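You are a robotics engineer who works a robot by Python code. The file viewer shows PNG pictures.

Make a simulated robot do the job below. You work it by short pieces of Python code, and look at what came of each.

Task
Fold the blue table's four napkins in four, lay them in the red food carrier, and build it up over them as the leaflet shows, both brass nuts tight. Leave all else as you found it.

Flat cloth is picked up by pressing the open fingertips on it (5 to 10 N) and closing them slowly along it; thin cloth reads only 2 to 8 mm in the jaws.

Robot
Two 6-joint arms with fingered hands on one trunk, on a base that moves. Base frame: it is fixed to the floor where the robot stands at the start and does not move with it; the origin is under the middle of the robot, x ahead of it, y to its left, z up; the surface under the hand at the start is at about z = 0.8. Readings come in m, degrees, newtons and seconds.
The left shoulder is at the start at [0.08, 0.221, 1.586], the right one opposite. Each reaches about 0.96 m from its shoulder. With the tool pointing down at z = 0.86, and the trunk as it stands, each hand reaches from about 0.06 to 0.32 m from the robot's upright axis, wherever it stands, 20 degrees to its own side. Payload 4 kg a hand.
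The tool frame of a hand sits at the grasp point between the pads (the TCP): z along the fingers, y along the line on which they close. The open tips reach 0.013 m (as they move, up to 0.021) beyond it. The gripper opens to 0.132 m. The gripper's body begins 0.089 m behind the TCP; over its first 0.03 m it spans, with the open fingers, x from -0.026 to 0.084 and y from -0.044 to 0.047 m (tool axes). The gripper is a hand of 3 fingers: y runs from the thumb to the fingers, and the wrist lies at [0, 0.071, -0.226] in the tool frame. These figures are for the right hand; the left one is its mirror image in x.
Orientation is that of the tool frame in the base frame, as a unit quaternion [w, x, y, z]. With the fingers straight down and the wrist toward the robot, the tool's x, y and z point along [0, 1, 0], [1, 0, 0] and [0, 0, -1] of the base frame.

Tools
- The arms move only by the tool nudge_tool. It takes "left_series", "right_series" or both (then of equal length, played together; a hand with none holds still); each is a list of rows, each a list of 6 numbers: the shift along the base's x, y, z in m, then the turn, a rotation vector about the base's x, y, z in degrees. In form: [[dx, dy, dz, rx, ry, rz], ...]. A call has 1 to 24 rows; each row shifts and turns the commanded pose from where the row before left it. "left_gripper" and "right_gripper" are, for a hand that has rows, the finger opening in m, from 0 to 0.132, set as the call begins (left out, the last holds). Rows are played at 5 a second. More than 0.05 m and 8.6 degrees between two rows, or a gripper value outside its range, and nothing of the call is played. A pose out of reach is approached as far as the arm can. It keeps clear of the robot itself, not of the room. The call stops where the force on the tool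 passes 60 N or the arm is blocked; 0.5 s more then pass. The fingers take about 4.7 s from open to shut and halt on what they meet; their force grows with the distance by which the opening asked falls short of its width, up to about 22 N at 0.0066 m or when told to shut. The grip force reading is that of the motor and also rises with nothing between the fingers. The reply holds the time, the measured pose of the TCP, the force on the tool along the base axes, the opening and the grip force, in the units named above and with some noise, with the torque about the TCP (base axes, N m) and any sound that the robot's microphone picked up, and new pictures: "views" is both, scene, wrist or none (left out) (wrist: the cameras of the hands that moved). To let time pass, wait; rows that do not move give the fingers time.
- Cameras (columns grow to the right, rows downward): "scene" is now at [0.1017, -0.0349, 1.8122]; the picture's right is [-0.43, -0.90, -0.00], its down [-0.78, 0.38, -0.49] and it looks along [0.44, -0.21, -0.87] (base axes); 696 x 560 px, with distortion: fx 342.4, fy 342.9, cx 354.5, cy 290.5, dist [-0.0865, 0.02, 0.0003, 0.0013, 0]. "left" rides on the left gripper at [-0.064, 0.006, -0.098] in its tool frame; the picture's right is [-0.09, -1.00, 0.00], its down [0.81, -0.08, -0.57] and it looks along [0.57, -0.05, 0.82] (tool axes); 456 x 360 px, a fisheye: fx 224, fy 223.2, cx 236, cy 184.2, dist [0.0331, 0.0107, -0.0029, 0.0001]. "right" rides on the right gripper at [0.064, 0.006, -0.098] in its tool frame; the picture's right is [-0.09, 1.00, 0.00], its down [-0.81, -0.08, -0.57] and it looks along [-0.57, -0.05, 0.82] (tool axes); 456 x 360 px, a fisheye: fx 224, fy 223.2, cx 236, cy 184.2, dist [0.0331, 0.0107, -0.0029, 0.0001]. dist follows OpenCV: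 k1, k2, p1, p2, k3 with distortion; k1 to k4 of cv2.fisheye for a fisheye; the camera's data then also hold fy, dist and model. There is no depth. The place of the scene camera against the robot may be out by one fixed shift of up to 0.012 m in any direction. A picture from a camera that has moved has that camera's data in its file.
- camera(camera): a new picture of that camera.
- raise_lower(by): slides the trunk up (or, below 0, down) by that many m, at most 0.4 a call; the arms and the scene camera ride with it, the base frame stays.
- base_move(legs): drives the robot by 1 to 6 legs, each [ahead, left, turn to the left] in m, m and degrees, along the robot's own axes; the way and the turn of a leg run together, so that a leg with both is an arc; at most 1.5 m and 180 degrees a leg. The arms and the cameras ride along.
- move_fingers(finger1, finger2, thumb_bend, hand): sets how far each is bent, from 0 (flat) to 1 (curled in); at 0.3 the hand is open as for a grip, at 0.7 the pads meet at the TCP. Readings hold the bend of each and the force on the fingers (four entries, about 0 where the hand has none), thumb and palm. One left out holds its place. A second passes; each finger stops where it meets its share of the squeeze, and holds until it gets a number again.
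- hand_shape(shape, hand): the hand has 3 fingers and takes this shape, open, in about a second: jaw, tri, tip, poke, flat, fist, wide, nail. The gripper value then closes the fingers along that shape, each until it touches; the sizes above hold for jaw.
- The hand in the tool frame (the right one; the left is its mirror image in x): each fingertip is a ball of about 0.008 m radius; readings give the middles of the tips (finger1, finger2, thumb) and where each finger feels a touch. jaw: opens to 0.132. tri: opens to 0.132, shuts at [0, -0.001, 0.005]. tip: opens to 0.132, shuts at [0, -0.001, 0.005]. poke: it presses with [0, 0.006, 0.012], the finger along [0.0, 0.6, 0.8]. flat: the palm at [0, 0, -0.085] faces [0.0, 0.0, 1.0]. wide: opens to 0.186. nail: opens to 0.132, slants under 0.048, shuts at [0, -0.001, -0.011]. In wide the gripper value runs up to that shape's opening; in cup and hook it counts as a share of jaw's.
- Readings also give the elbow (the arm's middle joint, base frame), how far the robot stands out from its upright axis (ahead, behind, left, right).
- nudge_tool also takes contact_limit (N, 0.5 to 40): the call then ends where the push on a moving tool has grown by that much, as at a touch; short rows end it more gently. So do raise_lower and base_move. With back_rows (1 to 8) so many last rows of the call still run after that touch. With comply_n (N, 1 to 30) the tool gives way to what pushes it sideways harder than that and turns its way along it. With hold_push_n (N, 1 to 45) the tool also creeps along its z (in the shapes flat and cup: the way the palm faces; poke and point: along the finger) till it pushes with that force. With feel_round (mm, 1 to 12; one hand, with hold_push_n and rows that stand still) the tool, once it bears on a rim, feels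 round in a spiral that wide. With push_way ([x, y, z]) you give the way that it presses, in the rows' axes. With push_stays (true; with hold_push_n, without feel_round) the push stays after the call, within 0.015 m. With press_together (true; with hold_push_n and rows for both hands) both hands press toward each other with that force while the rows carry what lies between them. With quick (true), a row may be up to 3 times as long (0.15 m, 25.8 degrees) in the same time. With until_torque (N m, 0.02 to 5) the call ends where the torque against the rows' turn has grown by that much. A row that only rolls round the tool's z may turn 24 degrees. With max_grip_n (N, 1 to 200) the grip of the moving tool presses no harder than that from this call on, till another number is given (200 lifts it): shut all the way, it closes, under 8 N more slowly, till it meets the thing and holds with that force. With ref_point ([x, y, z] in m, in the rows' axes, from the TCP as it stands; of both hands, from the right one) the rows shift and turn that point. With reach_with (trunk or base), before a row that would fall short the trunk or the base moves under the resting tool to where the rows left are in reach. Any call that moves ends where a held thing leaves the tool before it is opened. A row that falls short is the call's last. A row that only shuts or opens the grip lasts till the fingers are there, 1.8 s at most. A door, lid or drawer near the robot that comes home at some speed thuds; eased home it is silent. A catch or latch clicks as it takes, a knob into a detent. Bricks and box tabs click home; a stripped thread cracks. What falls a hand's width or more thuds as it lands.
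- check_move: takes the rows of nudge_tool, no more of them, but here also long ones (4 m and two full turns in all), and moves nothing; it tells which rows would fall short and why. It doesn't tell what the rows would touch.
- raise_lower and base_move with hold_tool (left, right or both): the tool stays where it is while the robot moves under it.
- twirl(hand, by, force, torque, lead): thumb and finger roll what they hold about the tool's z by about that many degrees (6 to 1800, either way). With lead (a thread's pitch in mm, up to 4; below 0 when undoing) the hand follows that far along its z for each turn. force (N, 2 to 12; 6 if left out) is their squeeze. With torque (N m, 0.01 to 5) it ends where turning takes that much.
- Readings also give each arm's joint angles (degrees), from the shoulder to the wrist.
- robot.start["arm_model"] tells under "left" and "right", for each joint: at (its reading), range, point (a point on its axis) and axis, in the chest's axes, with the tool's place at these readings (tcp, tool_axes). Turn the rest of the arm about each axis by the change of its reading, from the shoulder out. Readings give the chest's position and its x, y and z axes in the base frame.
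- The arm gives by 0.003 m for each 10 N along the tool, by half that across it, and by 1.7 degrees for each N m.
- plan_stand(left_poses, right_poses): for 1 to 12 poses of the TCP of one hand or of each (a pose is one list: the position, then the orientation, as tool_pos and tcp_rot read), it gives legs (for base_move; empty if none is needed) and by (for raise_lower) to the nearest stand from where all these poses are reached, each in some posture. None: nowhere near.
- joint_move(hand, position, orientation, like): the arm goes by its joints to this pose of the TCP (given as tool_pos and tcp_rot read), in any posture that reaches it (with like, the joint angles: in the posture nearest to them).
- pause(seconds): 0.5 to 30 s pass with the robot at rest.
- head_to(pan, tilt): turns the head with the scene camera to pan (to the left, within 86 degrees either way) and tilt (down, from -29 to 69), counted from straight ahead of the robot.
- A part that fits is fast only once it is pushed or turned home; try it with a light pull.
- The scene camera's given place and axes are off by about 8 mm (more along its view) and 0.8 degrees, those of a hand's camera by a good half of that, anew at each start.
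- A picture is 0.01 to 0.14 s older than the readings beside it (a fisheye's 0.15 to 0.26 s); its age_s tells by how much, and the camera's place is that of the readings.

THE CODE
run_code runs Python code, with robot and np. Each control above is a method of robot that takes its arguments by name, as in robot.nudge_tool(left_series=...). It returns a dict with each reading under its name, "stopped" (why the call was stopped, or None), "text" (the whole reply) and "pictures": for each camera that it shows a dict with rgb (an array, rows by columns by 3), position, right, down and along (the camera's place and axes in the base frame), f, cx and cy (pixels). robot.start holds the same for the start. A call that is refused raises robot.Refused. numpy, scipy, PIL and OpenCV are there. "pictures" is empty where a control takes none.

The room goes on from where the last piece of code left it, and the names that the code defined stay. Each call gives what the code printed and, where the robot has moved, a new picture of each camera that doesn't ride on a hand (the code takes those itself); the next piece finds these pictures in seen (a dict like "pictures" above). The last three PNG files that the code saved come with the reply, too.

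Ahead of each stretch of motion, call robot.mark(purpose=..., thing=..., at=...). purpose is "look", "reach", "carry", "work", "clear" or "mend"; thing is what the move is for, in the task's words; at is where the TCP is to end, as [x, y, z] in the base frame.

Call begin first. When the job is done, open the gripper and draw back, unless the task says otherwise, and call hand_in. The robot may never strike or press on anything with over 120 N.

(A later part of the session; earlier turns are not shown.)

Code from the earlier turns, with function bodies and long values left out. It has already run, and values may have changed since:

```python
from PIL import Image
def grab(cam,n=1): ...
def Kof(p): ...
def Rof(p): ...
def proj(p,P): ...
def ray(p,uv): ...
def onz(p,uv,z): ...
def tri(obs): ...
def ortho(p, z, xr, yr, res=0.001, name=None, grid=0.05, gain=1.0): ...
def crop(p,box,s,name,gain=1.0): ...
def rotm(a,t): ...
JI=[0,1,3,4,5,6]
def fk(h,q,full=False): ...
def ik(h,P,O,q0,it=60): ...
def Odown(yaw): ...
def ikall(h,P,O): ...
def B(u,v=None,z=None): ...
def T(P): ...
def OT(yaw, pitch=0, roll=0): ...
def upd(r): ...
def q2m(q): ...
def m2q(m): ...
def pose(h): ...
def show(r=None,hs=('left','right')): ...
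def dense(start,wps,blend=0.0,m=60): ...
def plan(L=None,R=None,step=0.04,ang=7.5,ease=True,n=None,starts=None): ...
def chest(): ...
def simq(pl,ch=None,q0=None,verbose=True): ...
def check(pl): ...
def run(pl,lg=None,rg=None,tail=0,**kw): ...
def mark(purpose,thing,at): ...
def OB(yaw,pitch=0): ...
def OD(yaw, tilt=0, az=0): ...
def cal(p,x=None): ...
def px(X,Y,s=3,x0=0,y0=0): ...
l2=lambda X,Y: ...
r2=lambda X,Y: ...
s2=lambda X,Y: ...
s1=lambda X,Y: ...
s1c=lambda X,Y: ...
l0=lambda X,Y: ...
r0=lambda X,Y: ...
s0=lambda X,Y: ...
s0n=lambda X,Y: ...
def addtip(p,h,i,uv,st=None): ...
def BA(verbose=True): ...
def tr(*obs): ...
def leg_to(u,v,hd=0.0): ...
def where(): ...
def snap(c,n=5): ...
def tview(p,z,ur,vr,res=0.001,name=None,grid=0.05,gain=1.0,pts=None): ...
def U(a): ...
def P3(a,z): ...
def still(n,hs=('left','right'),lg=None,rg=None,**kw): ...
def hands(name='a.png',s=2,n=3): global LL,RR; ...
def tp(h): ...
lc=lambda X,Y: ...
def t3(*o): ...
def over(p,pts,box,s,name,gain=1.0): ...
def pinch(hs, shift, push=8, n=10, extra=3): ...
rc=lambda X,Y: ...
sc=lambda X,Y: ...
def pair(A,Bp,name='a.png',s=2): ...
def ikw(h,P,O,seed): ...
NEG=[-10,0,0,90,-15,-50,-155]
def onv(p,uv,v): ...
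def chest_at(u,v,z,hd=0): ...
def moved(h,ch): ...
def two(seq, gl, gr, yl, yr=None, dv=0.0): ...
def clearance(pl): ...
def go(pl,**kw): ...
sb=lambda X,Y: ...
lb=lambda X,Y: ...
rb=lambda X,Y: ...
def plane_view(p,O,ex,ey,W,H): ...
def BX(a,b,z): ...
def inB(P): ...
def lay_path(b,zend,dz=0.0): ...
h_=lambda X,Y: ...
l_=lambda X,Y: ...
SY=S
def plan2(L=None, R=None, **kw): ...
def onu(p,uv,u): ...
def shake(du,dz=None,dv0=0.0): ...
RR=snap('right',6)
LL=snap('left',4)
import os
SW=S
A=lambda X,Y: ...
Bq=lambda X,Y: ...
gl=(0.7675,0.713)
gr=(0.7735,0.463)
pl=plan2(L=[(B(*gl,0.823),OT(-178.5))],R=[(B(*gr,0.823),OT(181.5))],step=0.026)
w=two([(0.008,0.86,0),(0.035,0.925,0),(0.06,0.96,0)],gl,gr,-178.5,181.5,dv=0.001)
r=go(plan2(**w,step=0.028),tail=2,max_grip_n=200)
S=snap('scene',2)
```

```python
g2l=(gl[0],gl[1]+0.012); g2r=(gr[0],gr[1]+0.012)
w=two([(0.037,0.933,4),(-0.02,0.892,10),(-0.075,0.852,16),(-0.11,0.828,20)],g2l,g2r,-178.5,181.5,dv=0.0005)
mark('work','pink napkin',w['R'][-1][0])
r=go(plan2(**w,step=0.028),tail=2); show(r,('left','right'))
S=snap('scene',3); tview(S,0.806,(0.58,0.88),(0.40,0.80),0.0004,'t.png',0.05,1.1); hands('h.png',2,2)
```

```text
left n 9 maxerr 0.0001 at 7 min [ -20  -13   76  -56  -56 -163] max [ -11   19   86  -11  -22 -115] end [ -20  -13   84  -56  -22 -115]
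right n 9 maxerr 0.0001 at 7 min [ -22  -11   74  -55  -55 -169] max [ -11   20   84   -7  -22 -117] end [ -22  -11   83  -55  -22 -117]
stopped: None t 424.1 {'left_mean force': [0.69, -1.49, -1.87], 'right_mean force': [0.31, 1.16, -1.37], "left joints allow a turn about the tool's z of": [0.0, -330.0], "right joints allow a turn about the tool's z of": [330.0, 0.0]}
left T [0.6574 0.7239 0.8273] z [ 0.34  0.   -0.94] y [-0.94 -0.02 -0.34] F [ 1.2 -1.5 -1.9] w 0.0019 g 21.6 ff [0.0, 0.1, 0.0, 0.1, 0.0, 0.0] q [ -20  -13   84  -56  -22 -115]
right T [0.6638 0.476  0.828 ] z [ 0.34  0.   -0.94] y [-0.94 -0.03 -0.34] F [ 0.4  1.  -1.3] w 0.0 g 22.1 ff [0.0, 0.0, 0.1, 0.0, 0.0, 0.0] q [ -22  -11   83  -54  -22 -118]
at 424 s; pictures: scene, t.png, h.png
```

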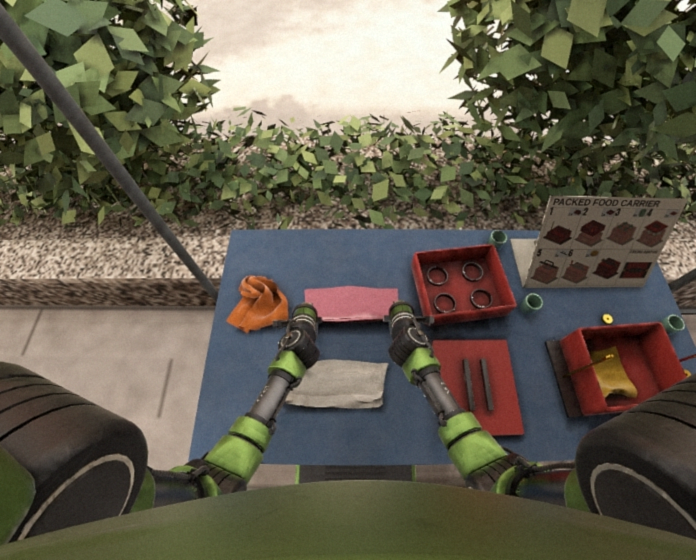

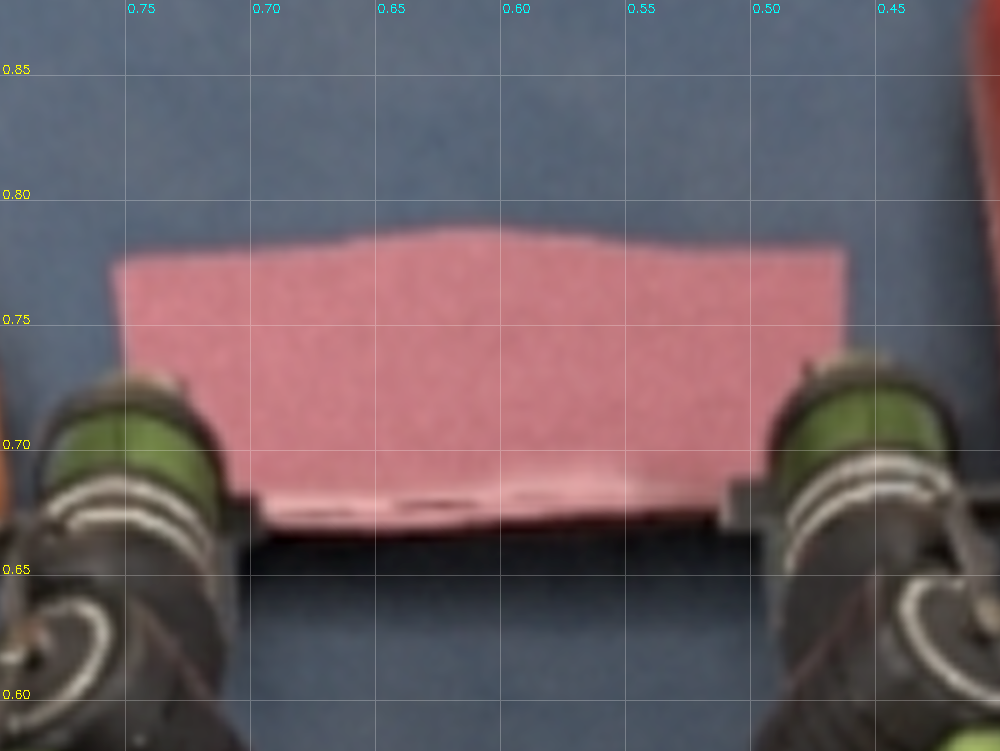

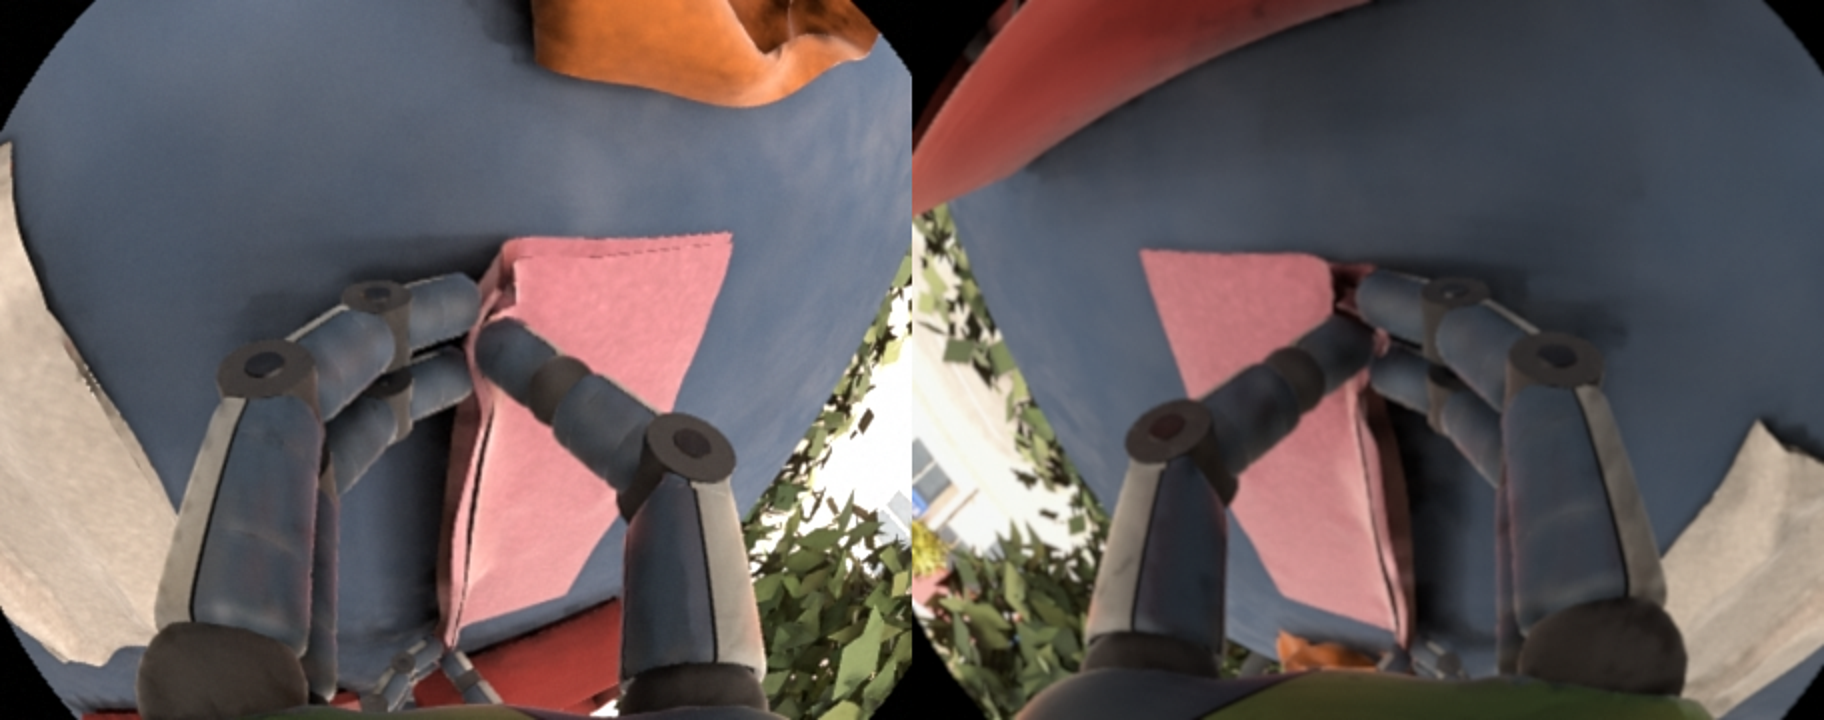

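```python
mark('clear','pink napkin',B(0.64,0.47,0.90))
r=still(3,lg=0.03,rg=0.03)
pL=[(B(0.640,0.727,0.866),OT(-178,18)),(B(0.635,0.745,0.905),OT(-170,8))]
pr=[(B(0.646,0.474,0.866),OT(181,18)),(B(0.645,0.475,0.905),OT(172,8))]
r=go(plan2(L=pL,R=pr,step=0.03),tail=2,lg=0.042,rg=0.042); show(r,('left','right'))
S=snap('scene',6); tview(S,0.804,(0.38,0.84),(0.42,0.84),0.0005,'t.png',0.05,1.1); hands('h.png',2,3)
for bu,bv in ((0.185,0.592),(0.12,0.592),(0.12,0.65),(0.06,0.62)):
    ch=chest_at(bu,bv,1.536,0)
    for h,P,y in (('left',(0.715,0.608),-90),('left',(0.485,0.657),-90),('right',(0.715,0.608),90),('right',(0.485,0.657),90)):
        out=[]
        for z in (0.815,0.90):
            q,e=ik(h,ch[1].T@(B(*P,z)-ch[0]),ch[1].T@OT(y),NEG,80); out.append((q[JI].round().astype(int).tolist(),round(e,3)))
        print((bu,bv),h,P,out)
```

```text
left n 5 maxerr 0.0001 at 3 min [ -20  -16   84  -56  -47 -142] max [ -16  -13  104  -26  -22 -115] end [ -16  -15  104  -26  -47 -142]
right n 5 maxerr 0.0001 at 3 min [ -23  -14   82  -54  -49 -139] max [ -22  -11  101  -28  -21 -118] end [ -22  -11  101  -28  -49 -139]
stopped: None t 427.0 {'left_mean force': [0.15, -0.01, -1.54], 'right_mean force': [-0.08, 0.29, -0.36], "left joints allow a turn about the tool's z of": [10.0, -110.0], "right joints allow a turn about the tool's z of": [110.0, -20.0]}
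left T [0.6346 0.7456 0.9051] z [ 0.14 -0.01 -0.99] y [-0.98 -0.17 -0.14] F [ 0.4  0.4 -1.1] w 0.0416 g 0.0 ff [0.1, 0.0, 0.0, 0.0, 0.1, 0.0] q [ -16  -15  104  -25  -46 -143]
right T [0.6445 0.4742 0.9046] z [ 0.14 -0.   -0.99] y [-0.98  0.14 -0.14] F [ 0.3  0.7 -0.3] w 0.0405 g 0.0 ff [0.1, 0.0, 0.0, 0.1, 0.0, 0.0] q [ -22  -12  101  -29  -49 -138]
(0.185, 0.592) left (0.715, 0.608) [([-31, 43, 7, -34, -77, -43], np.float64(0.004)), ([-31, 26, 55, -34, -102, -60], np.float64(0.0))]
(0.185, 0.592) left (0.485, 0.657) [([-46, -7, 83, -28, -105, -45], np.float64(0.0)), ([-46, -10, 100, -30, -115, -52], np.float64(0.02))]
(0.185, 0.592) right (0.715, 0.608) [([-34, 47, 2, -33, -76, -40], np.float64(0.017)), ([-34, 29, 50, -33, -102, -56], np.float64(0.0))]
(0.185, 0.592) right (0.485, 0.657) [([-58, 10, 64, -21, -108, -32], np.float64(0.0)), ([-58, 6, 84, -24, -115, -39], np.float64(0.052))]
(0.12, 0.592) left (0.715, 0.608) [([-28, 37, 25, -33, -84, -52], np.float64(0.044)), ([-28, 42, 26, -35, -90, -55], np.float64(0.0))]
(0.12, 0.592) left (0.485, 0.657) [([-38, 1, 75, -31, -101, -51], np.float64(0.0)), ([-38, -2, 93, -33, -114, -59], np.float64(0.0))]
(0.12, 0.592) right (0.715, 0.608) [([-31, 38, 25, -32, -85, -50], np.float64(0.055)), ([-31, 54, 3, -34, -82, -47], np.float64(0.007))]
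(0.12, 0.592) right (0.485, 0.657) [([-51, 17, 54, -24, -103, -37], np.float64(0.0)), ([-51, 12, 75, -27, -115, -45], np.float64(0.019))]
(0.12, 0.65) left (0.715, 0.608) [([-33, 39, 25, -31, -87, -49], np.float64(0.065)), ([-33, 55, 2, -32, -83, -45], np.float64(0.019))]
(0.12, 0.65) left (0.485, 0.657) [([-45, 7, 67, -28, -103, -45], np.float64(0.0)), ([-45, 4, 86, -31, -115, -53], np.float64(0.012))]
(0.12, 0.65) right (0.715, 0.608) [([-26, 37, 25, -34, -82, -53], np.float64(0.035)), ([-26, 37, 36, -35, -93, -60], np.float64(0.0))]
(0.12, 0.65) right (0.485, 0.657) [([-46, 9, 65, -27, -104, -43], np.float64(0.0)), ([-46, 5, 84, -30, -115, -51], np.float64(0.015))]
(0.06, 0.62) left (0.715, 0.608) [([-28, 43, 19, -32, -83, -52], np.float64(0.096)), ([-28, 47, 23, -33, -90, -56], np.float64(0.048))]
(0.06, 0.62) left (0.485, 0.657) [([-36, 12, 61, -31, -98, -51], np.float64(0.0)), ([-36, 8, 81, -34, -112, -60], np.float64(0.0))]
(0.06, 0.62) right (0.715, 0.608) [([-26, 43, 19, -33, -81, -54], np.float64(0.088)), ([-26, 46, 23, -34, -89, -57], np.float64(0.038))]
(0.06, 0.62) right (0.485, 0.657) [([-43, 21, 47, -28, -98, -43], np.float64(0.0)), ([-43, 16, 71, -30, -113, -52], np.float64(0.0))]
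at 427 s; pictures: scene, t.png, h.png
```

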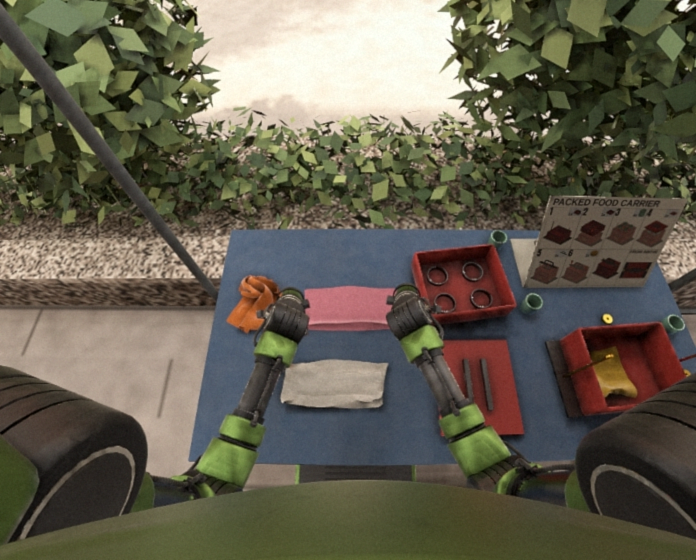

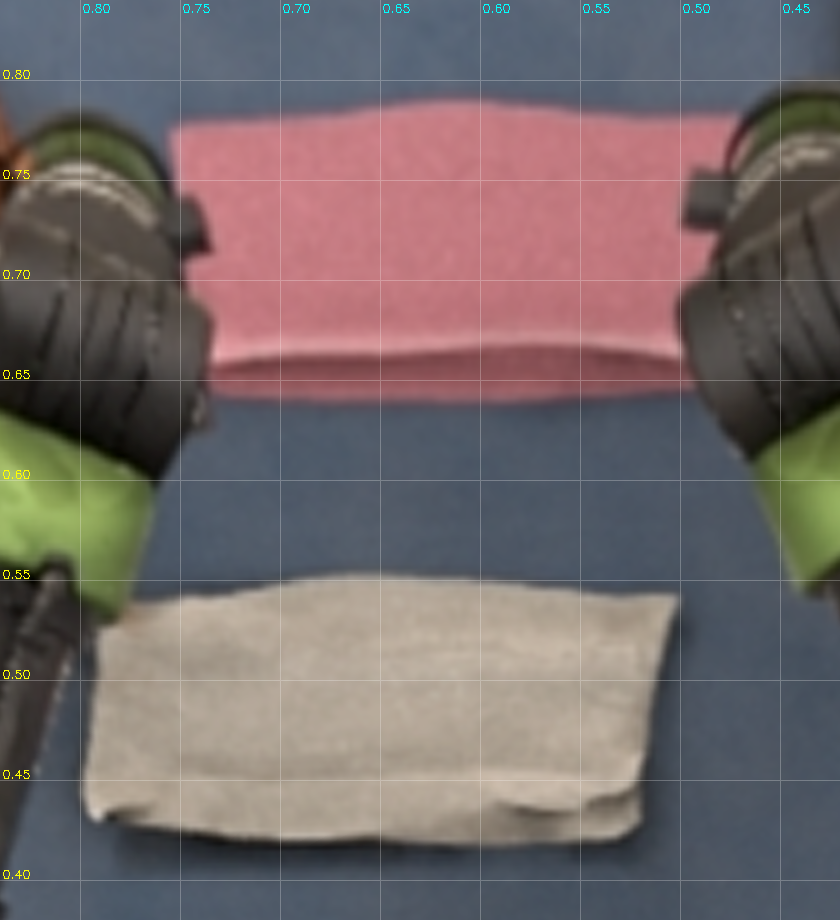

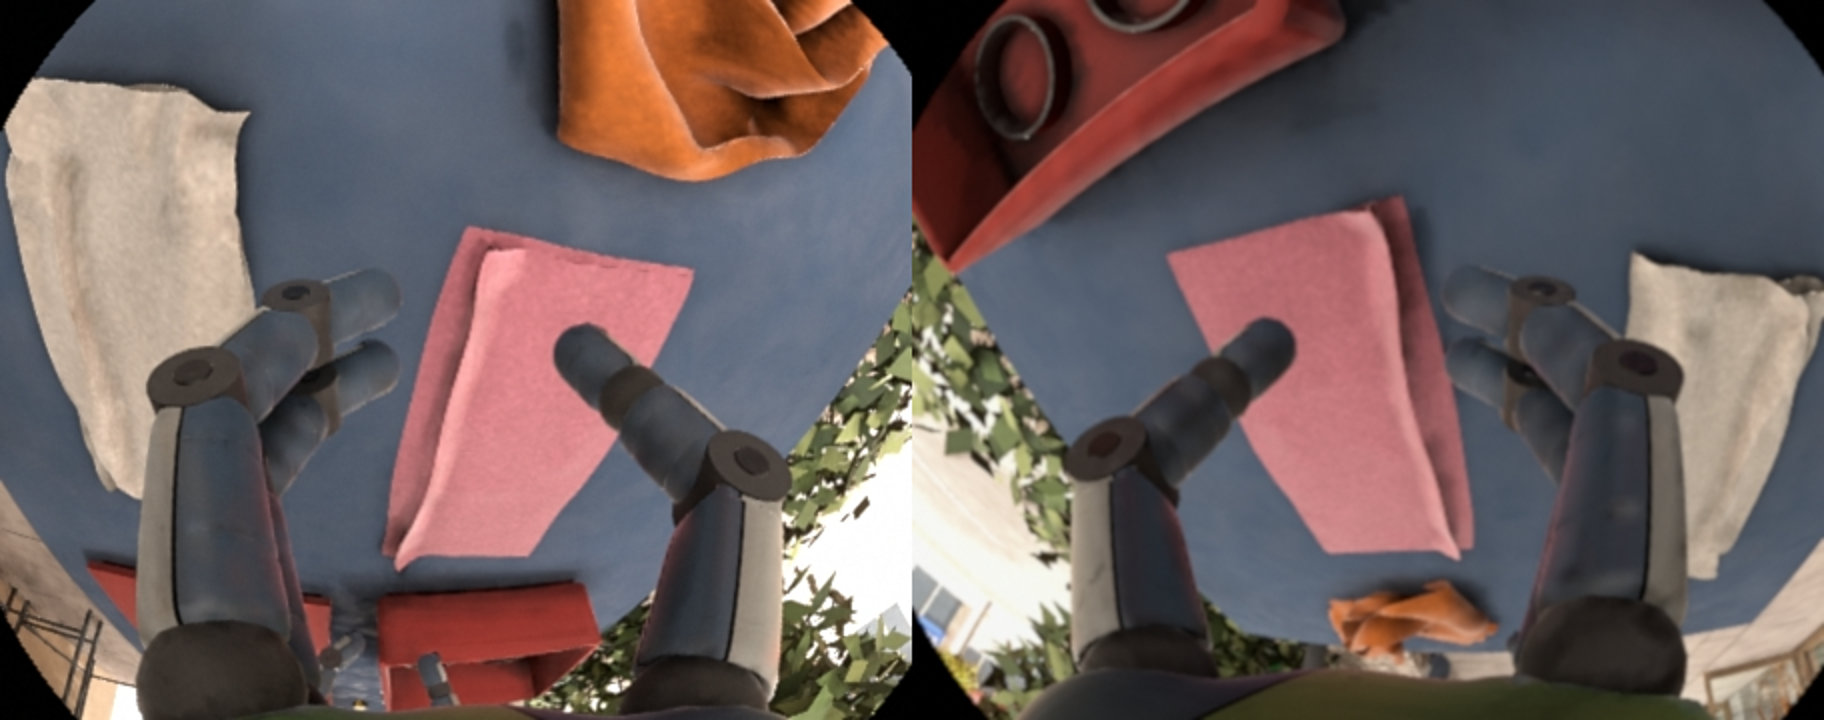

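```python
g=(0.485,0.652)
pL=[(B(0.53,0.69,0.878),OT(-128)),(B(*g,0.848),OT(-100)),(B(*g,0.826),OT(-96))]
pr=[(B(0.70,0.47,0.915),OT(160,4))]
mark('reach','white napkin',B(*g,0.817))
pl=plan2(L=pL,R=pr,step=0.03); clearance(pl)
r=go(pl,tail=1); show(r,('left',))
r=still(6,('left',),hold_push_n=8); show(r,('left',))
L0=snap('left',1)
mark('work','white napkin',B(*g,0.96))
r=pinch(('left',),[(0,0)]); show(r,('left',))
L1=snap('left',2); pair(L0,L1,'h.png')
```

```text
min axis distance between arms 0.145
left n 12 maxerr 0.0001 at 2 min [ -47  -16   86  -41 -106 -143] max [-16  -8 104 -25 -46 -49] end [ -47   -8   86  -30 -105  -49]
right n 12 maxerr 0.0001 at 10 min [ -22  -11   93  -30  -58 -138] max [ -19   -1  101  -29  -49 -133] end [ -19   -1   93  -30  -58 -133]
stopped: None t 430.1 {"left joints allow a turn about the tool's z of": [110.0, -30.0], "right joints allow a turn about the tool's z of": [100.0, -20.0]}
left T [0.4855 0.6515 0.8261] z [ 0.  0. -1.] y [-0.1  -0.99 -0.  ] F [ 0.2  0.  -0.1] w 0.0416 g 0.0 ff [0.0, 0.0, 0.1, 0.1, 0.1, 0.0] q [ -47   -8   86  -30 -105  -49]
stopped: None t 431.6 {'left_mean force': [-0.02, -0.23, 2.44], 'right_mean force': [-0.22, 0.9, -0.38], "left joints allow a turn about the tool's z of": [110.0, -50.0]}
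left T [0.4854 0.6506 0.8154] z [ 0. -0. -1.] y [-0.1  -0.99  0.  ] F [-0.5 -0.4  9.1] w 0.0424 g 0.1 ff [0.0, 0.0, 0.1, 0.1, 0.0, 0.1] q [ -47   -7   83  -30 -103  -48]
stopped: None t 436.8 {'left_mean force': [-0.1, -0.42, 7.78], 'right_mean force': [-0.26, 0.91, -0.37], "left joints allow a turn about the tool's z of": [110.0, -50.0]}
left T [0.4862 0.6504 0.8157] z [-0. -0. -1.] y [-0.1  -0.99  0.  ] F [-0.1 -0.6  6.7] w 0.0011 g 6.6 ff [0.0, 0.0, 0.0, 0.1, 0.0, 0.0] q [ -47   -7   83  -30 -104  -49]
at 437 s; pictures: scene, h.png
```

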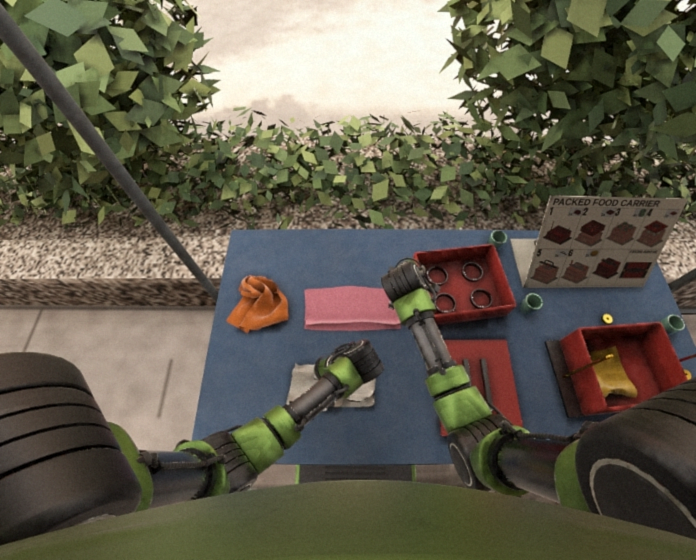

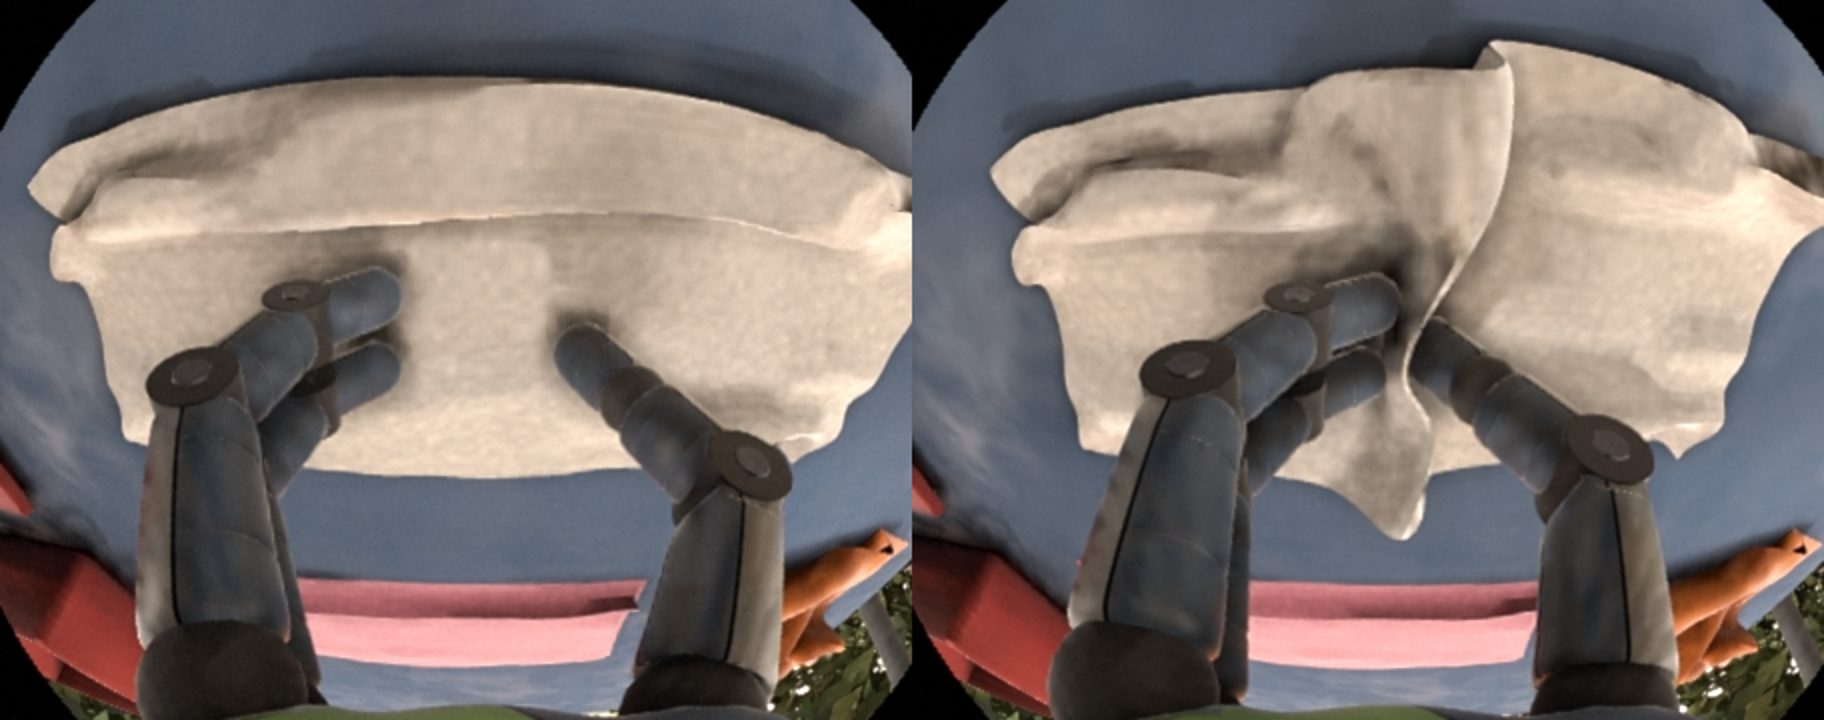

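```python
pL=[(B(0.488,0.655,0.86),OT(-98)),(B(0.505,0.69,0.93),OT(-110,3)),(B(0.54,0.78,1.02),OT(-150,3))]
pl=plan2(L=pL,step=0.028); clearance(pl)
mark('work','white napkin',pL[-1][0])
r=go(pl,tail=3,max_grip_n=200); show(r,('left',))
S=snap('scene',3); crop(S,(220,290,350,410),7,'s.png',1.2); hands('h.png',2,2)
```

```text
min axis distance between arms 0.144
left n 11 maxerr 0.0001 at 10 min [ -47  -25   83  -42 -108 -132] max [-18  -7 132 -29 -77 -49] end [ -18  -25  132  -31  -77 -132]
stopped: None t 439.7 {'left_mean force': [0.47, -0.46, -0.65], 'right_mean force': [-0.28, 0.89, -0.33], "left joints allow a turn about the tool's z of": [30.0, -50.0]}
left T [0.5388 0.7815 1.0171] z [ 0.06 -0.   -1.  ] y [-0.87 -0.5  -0.05] F [ 0.7 -0.9 -0.6] w 0.0014 g 22.3 ff [0.1, 0.0, 0.0, 0.1, 0.1, 0.1] q [ -18  -26  132  -31  -76 -131]
at 441 s; pictures: scene, s.png, h.png
```

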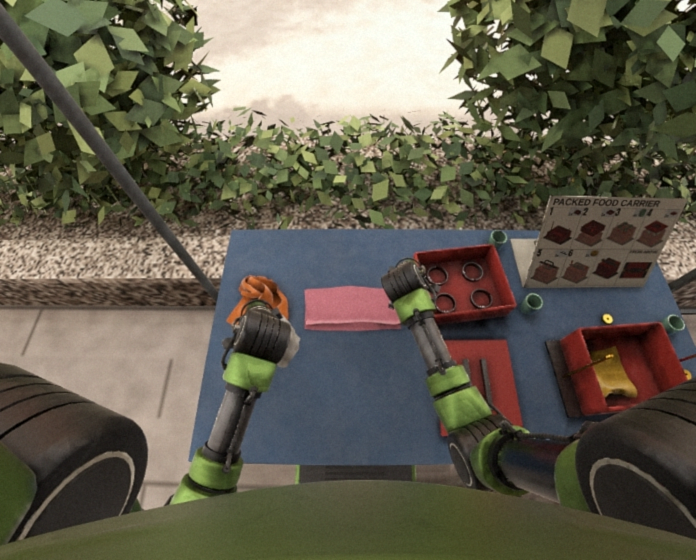

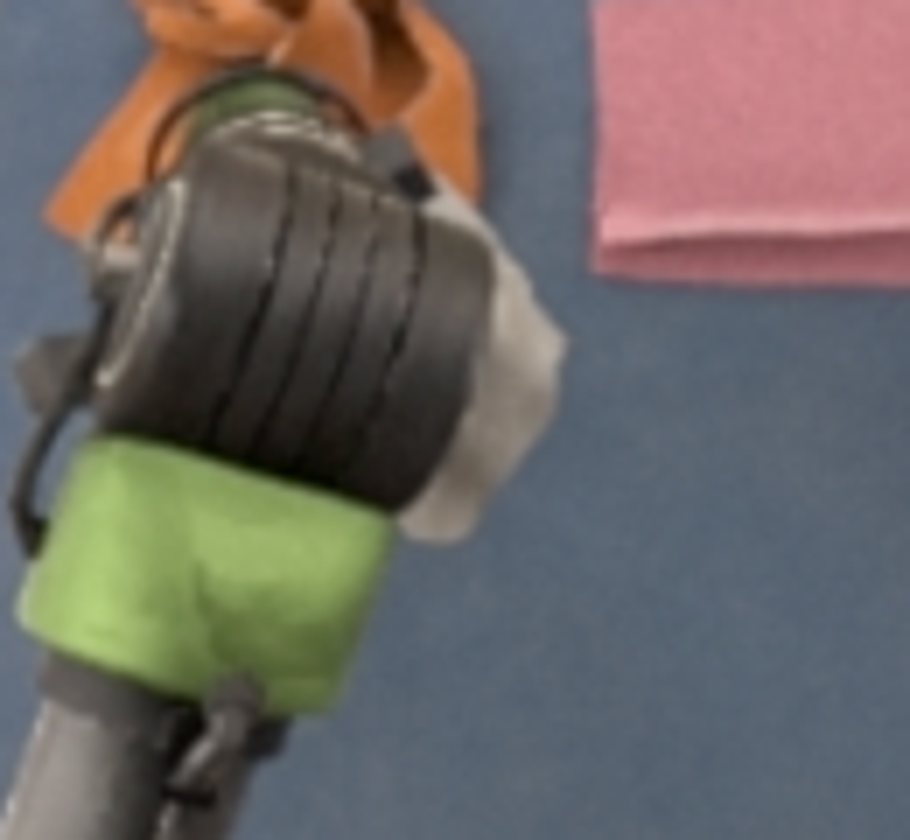

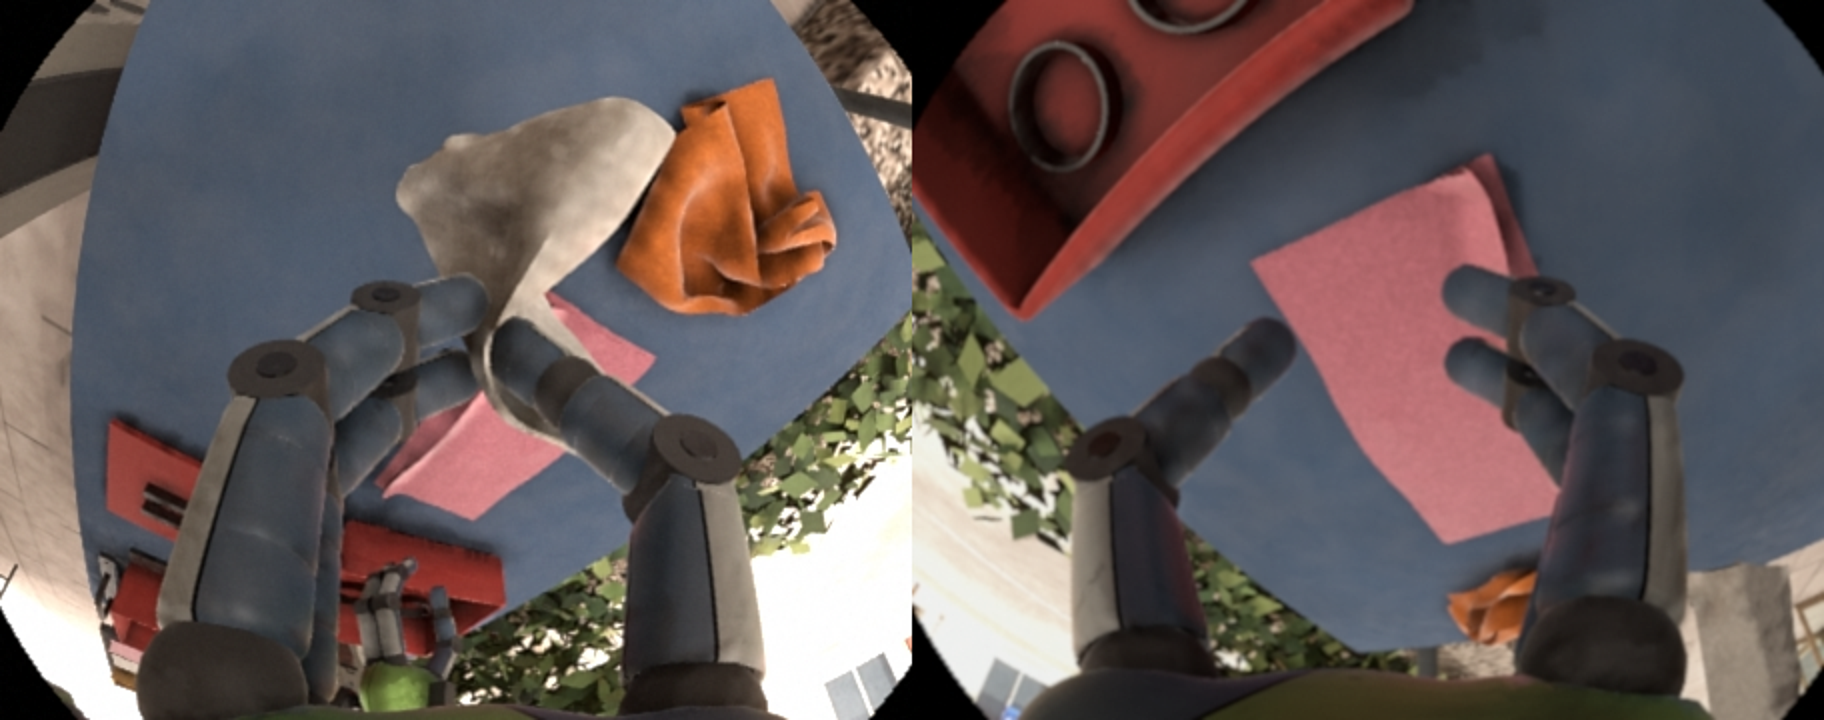

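```python
RR=snap('right',6); LL=snap('left',6)
crop(RR,(350,260,456,360),8,'r.png',1.3); crop(LL,(180,30,360,240),5,'l.png',1.05)
print(t3((LL,(400/2,190/2)),(S,px(440,540,7,220,290))))
```

```text
(array([0.503 , 0.777 , 0.9081]), [0.001, 0.001])
at 441 s; pictures: r.png, l.png
```

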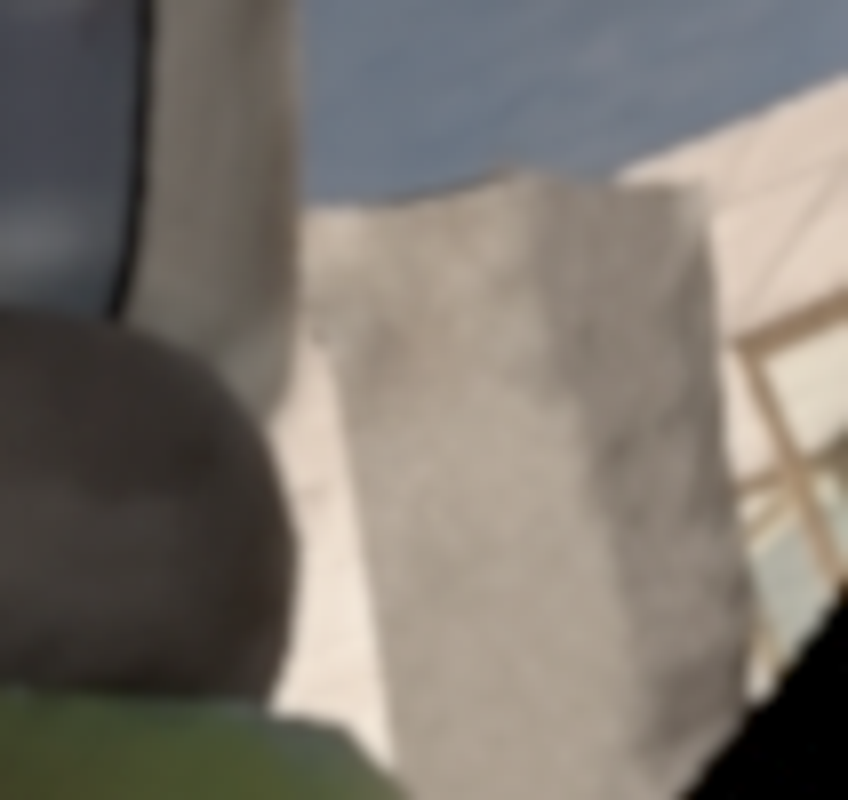

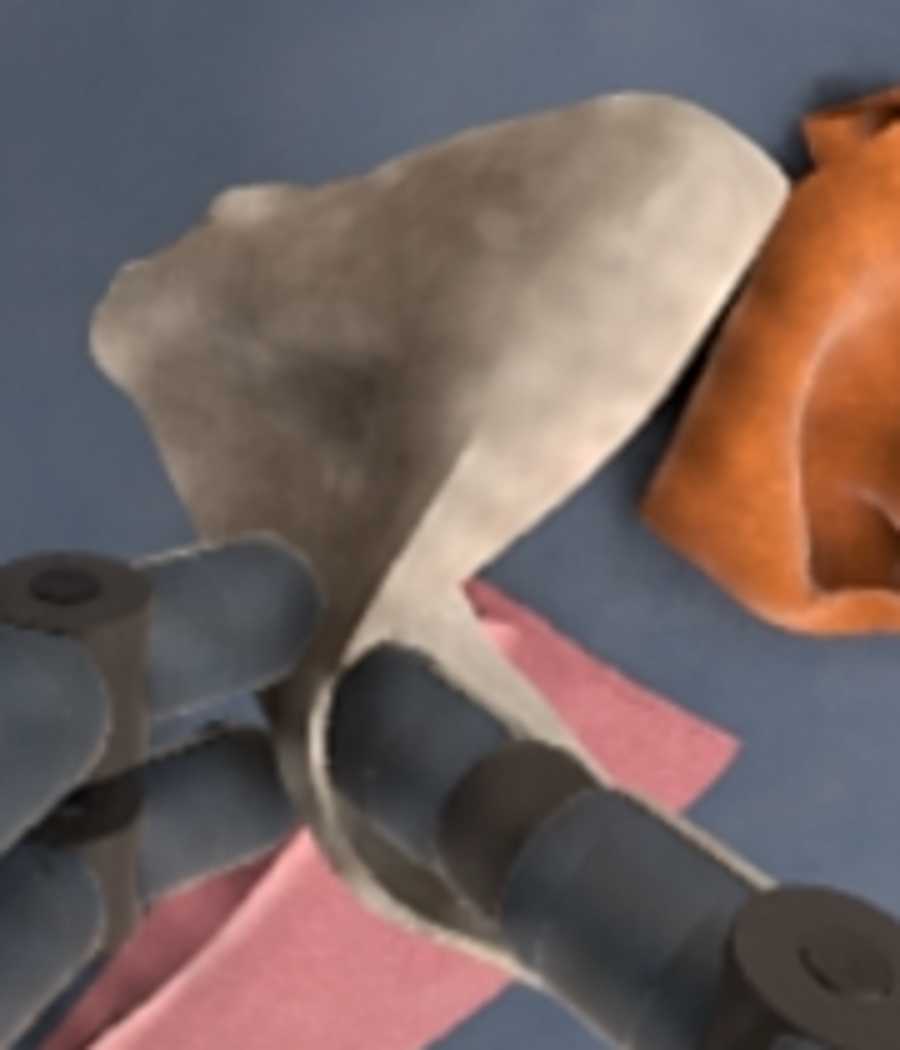

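```python
def OL(yaw,lean):
    # lean>0: fingertips trail toward the thumb side
    return OT(yaw)@rotm([1,0,0],np.radians(lean))
print(np.round(T(OL(180,18)[:,2]),2),np.round(T(OL(-90,18)[:,2]),2))
def fold2_path(p_end,yaw,drag=0.185,z0=0.945):
    d=np.array([np.cos(np.radians(yaw)),np.sin(np.radians(yaw))]); p=np.array(p_end)
    return [(B(*(p-d*s*drag),z),OL(yaw,l)) for s,z,l in ((1.0,z0,0),(0.85,0.915,4),(0.55,0.878,10),(0.22,0.845,16),(0,0.829,18))]
for pe,y in (((0.47,0.70),-100),((0.45,0.70),-115),((0.43,0.72),-135),((0.42,0.76),-160)):
    print(pe,y); simq(plan2(L=fold2_path(pe,y),step=0.028))
```

```text
[ 0.31 -0.   -0.95] [-0.    0.31 -0.95]
(0.47, 0.7) -100
left n 16 maxerr 0.0000 at 10 min [ -53  -26   80  -47 -114 -131] max [ -1  -7 132 -31 -76 -49] end [ -53   -7   80  -42 -114  -49]
(0.45, 0.7) -115
left n 14 maxerr 0.0000 at 8 min [ -61  -26   85  -50 -109 -131] max [ -3 -13 132 -31 -76 -54] end [ -61  -13   85  -46 -109  -54]
(0.43, 0.72) -135
left n 13 maxerr 0.0001 at 9 min [ -70  -28   92  -54  -99 -131] max [ -4 -21 132 -30 -67 -59] end [-70 -22  92 -51 -99 -59]
(0.42, 0.76) -160
left n 13 maxerr 0.0002 at 8 min [ -75  -36   99  -63  -80 -152] max [ -4 -19 132 -18 -45 -65] end [-75 -35  99 -59 -80 -65]
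at 441 s; pictures: none, as the robot has not moved
```

```python
pL=fold2_path((0.465,0.70),-115)
pl=plan2(L=pL,step=0.028); clearance(pl)
mark('work','white napkin',pL[-1][0])
r=go(pl,tail=2); show(r,('left',))
S=snap('scene',4); tview(S,0.808,(0.36,0.66),(0.60,0.95),0.0004,'t.png',0.05,1.1); hands('h.png',2,2)
```

```text
min axis distance between arms 0.193
left n 14 maxerr 0.0000 at 8 min [ -59  -26   84  -50 -107 -131] max [ -3 -11 132 -31 -76 -56] end [ -59  -11   84  -47 -107  -56]
stopped: None t 443.8 {'left_mean force': [0.68, -1.48, -1.21], 'right_mean force': [-0.25, 0.9, -0.34], "left joints allow a turn about the tool's z of": [110.0, -20.0]}
left T [0.4651 0.7003 0.8288] z [ 0.13  0.28 -0.95] y [-0.41 -0.86 -0.31] F [ 1.5 -1.  -0.9] w 0.0014 g 22.3 ff [0.0, 0.1, 0.0, 0.1, 0.0, 0.0] q [ -59  -12   84  -47 -107  -56]
at 444 s; pictures: scene, t.png, h.png
```

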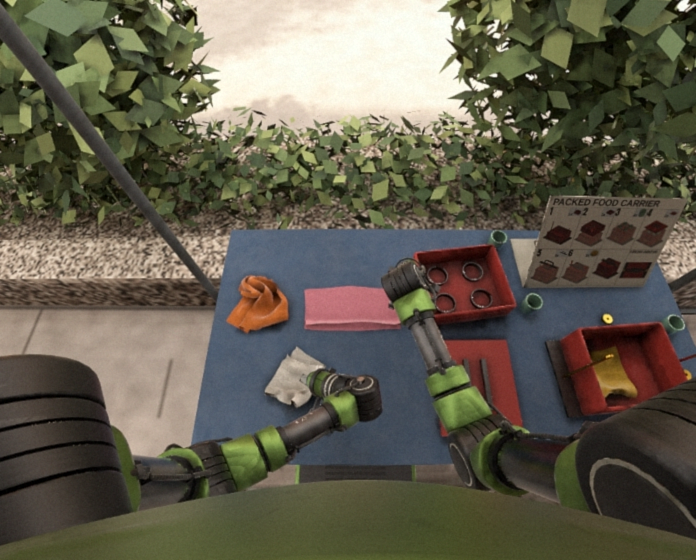

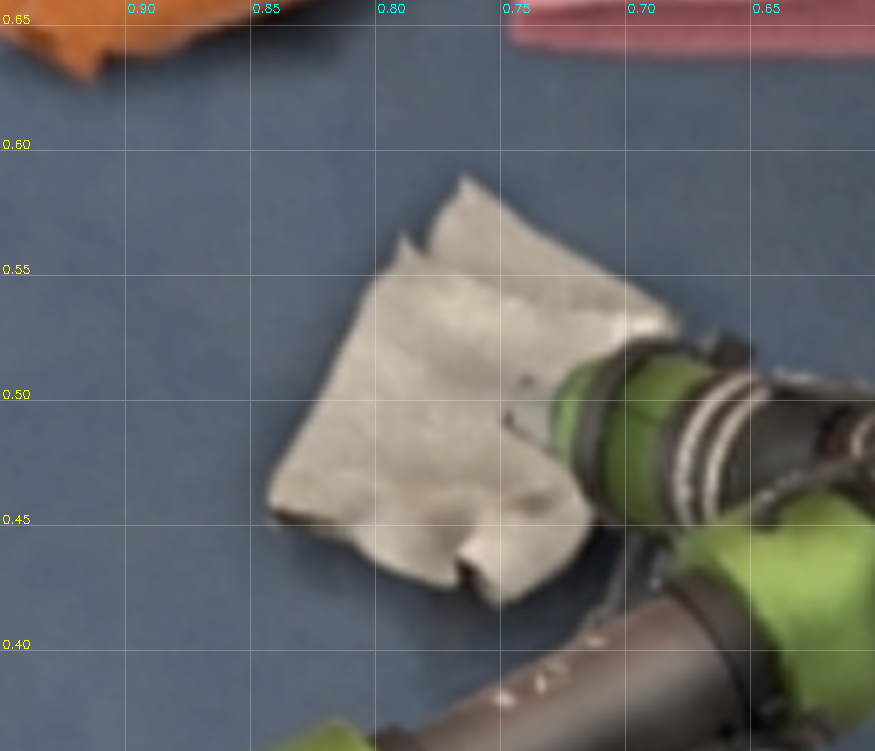

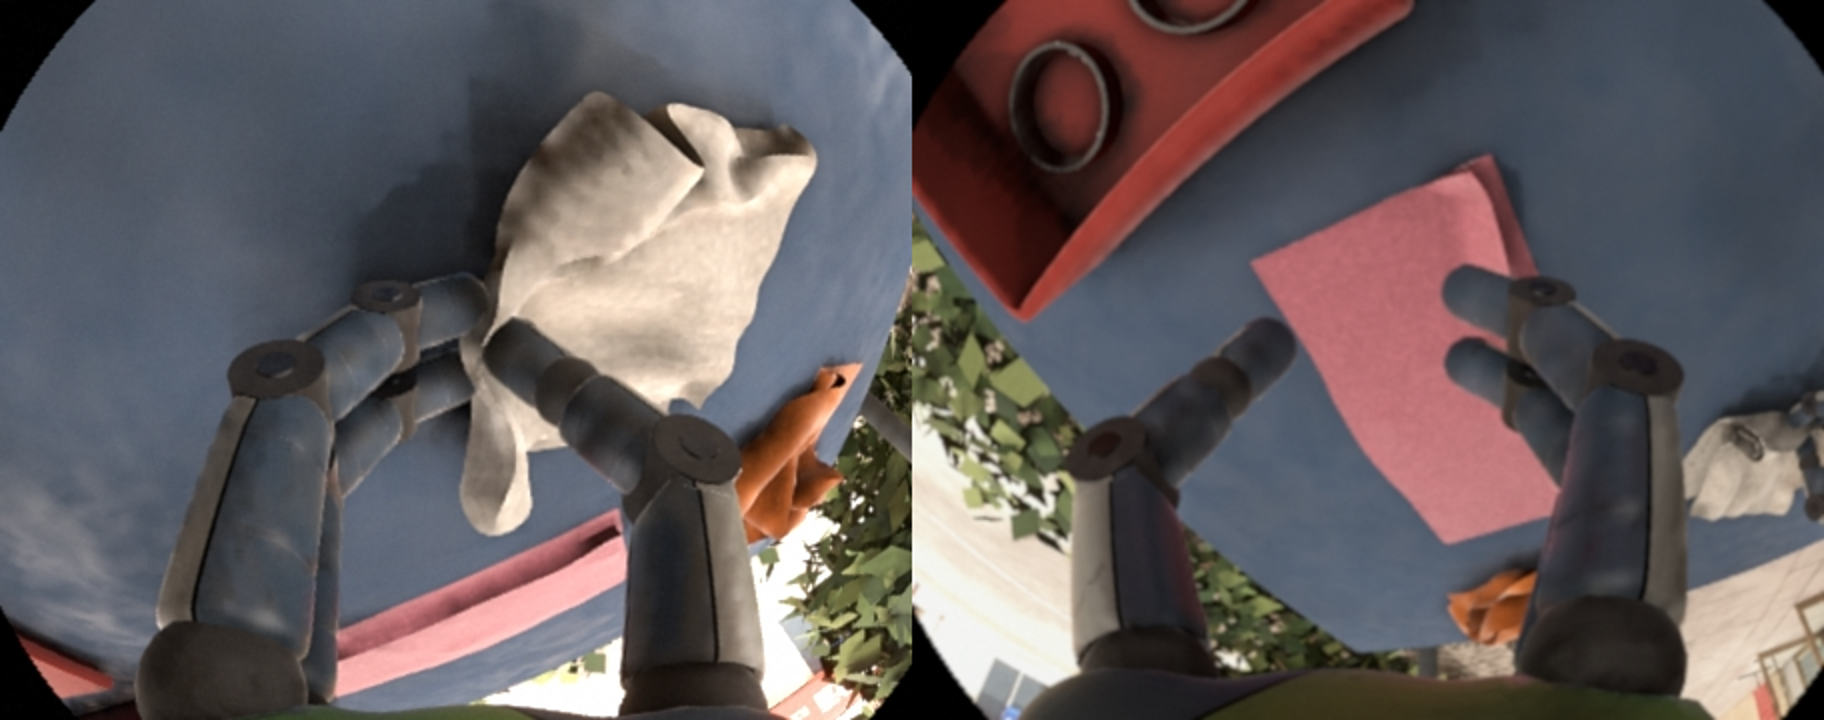

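```python
mark('clear','white napkin',B(0.455,0.68,0.885))
r=still(3,('left',),lg=0.034)
pL=[(B(0.455,0.68,0.862),OL(-117,12)),(B(0.455,0.685,0.885),OL(-120,2))]
r=go(plan2(L=pL,step=0.025),tail=2); show(r,('left',))
S=snap('scene',6); LL=snap('left',6); tview(S,0.81,(0.36,0.66),(0.60,0.95),0.0004,'t.png',0.05,1.1); crop(LL,(170,30,420,280),4,'l.png'); tview(LL,0.81,(0.36,0.66),(0.60,0.95),0.0004,'t2.png',0.05,1.0)
```

```text
left n 5 maxerr 0.0000 at 4 min [ -59  -20   84  -47 -108  -70] max [ -52  -11  106  -39 -102  -56] end [ -52  -20  106  -39 -102  -70]
stopped: None t 447.4 {'left_mean force': [0.21, -0.24, -0.42], 'right_mean force': [-0.28, 0.92, -0.36], "left joints allow a turn about the tool's z of": [90.0, -20.0]}
left T [0.455  0.6855 0.8843] z [ 0.02  0.03 -1.  ] y [-0.49 -0.87 -0.04] F [ 0.1 -0.5 -0.4] w 0.0346 g 0.1 ff [0.1, 0.0, 0.1, 0.0, 0.0, 0.0] q [ -52  -20  106  -39 -102  -70]
at 447 s; pictures: scene, t.png, l.png, t2.png
```

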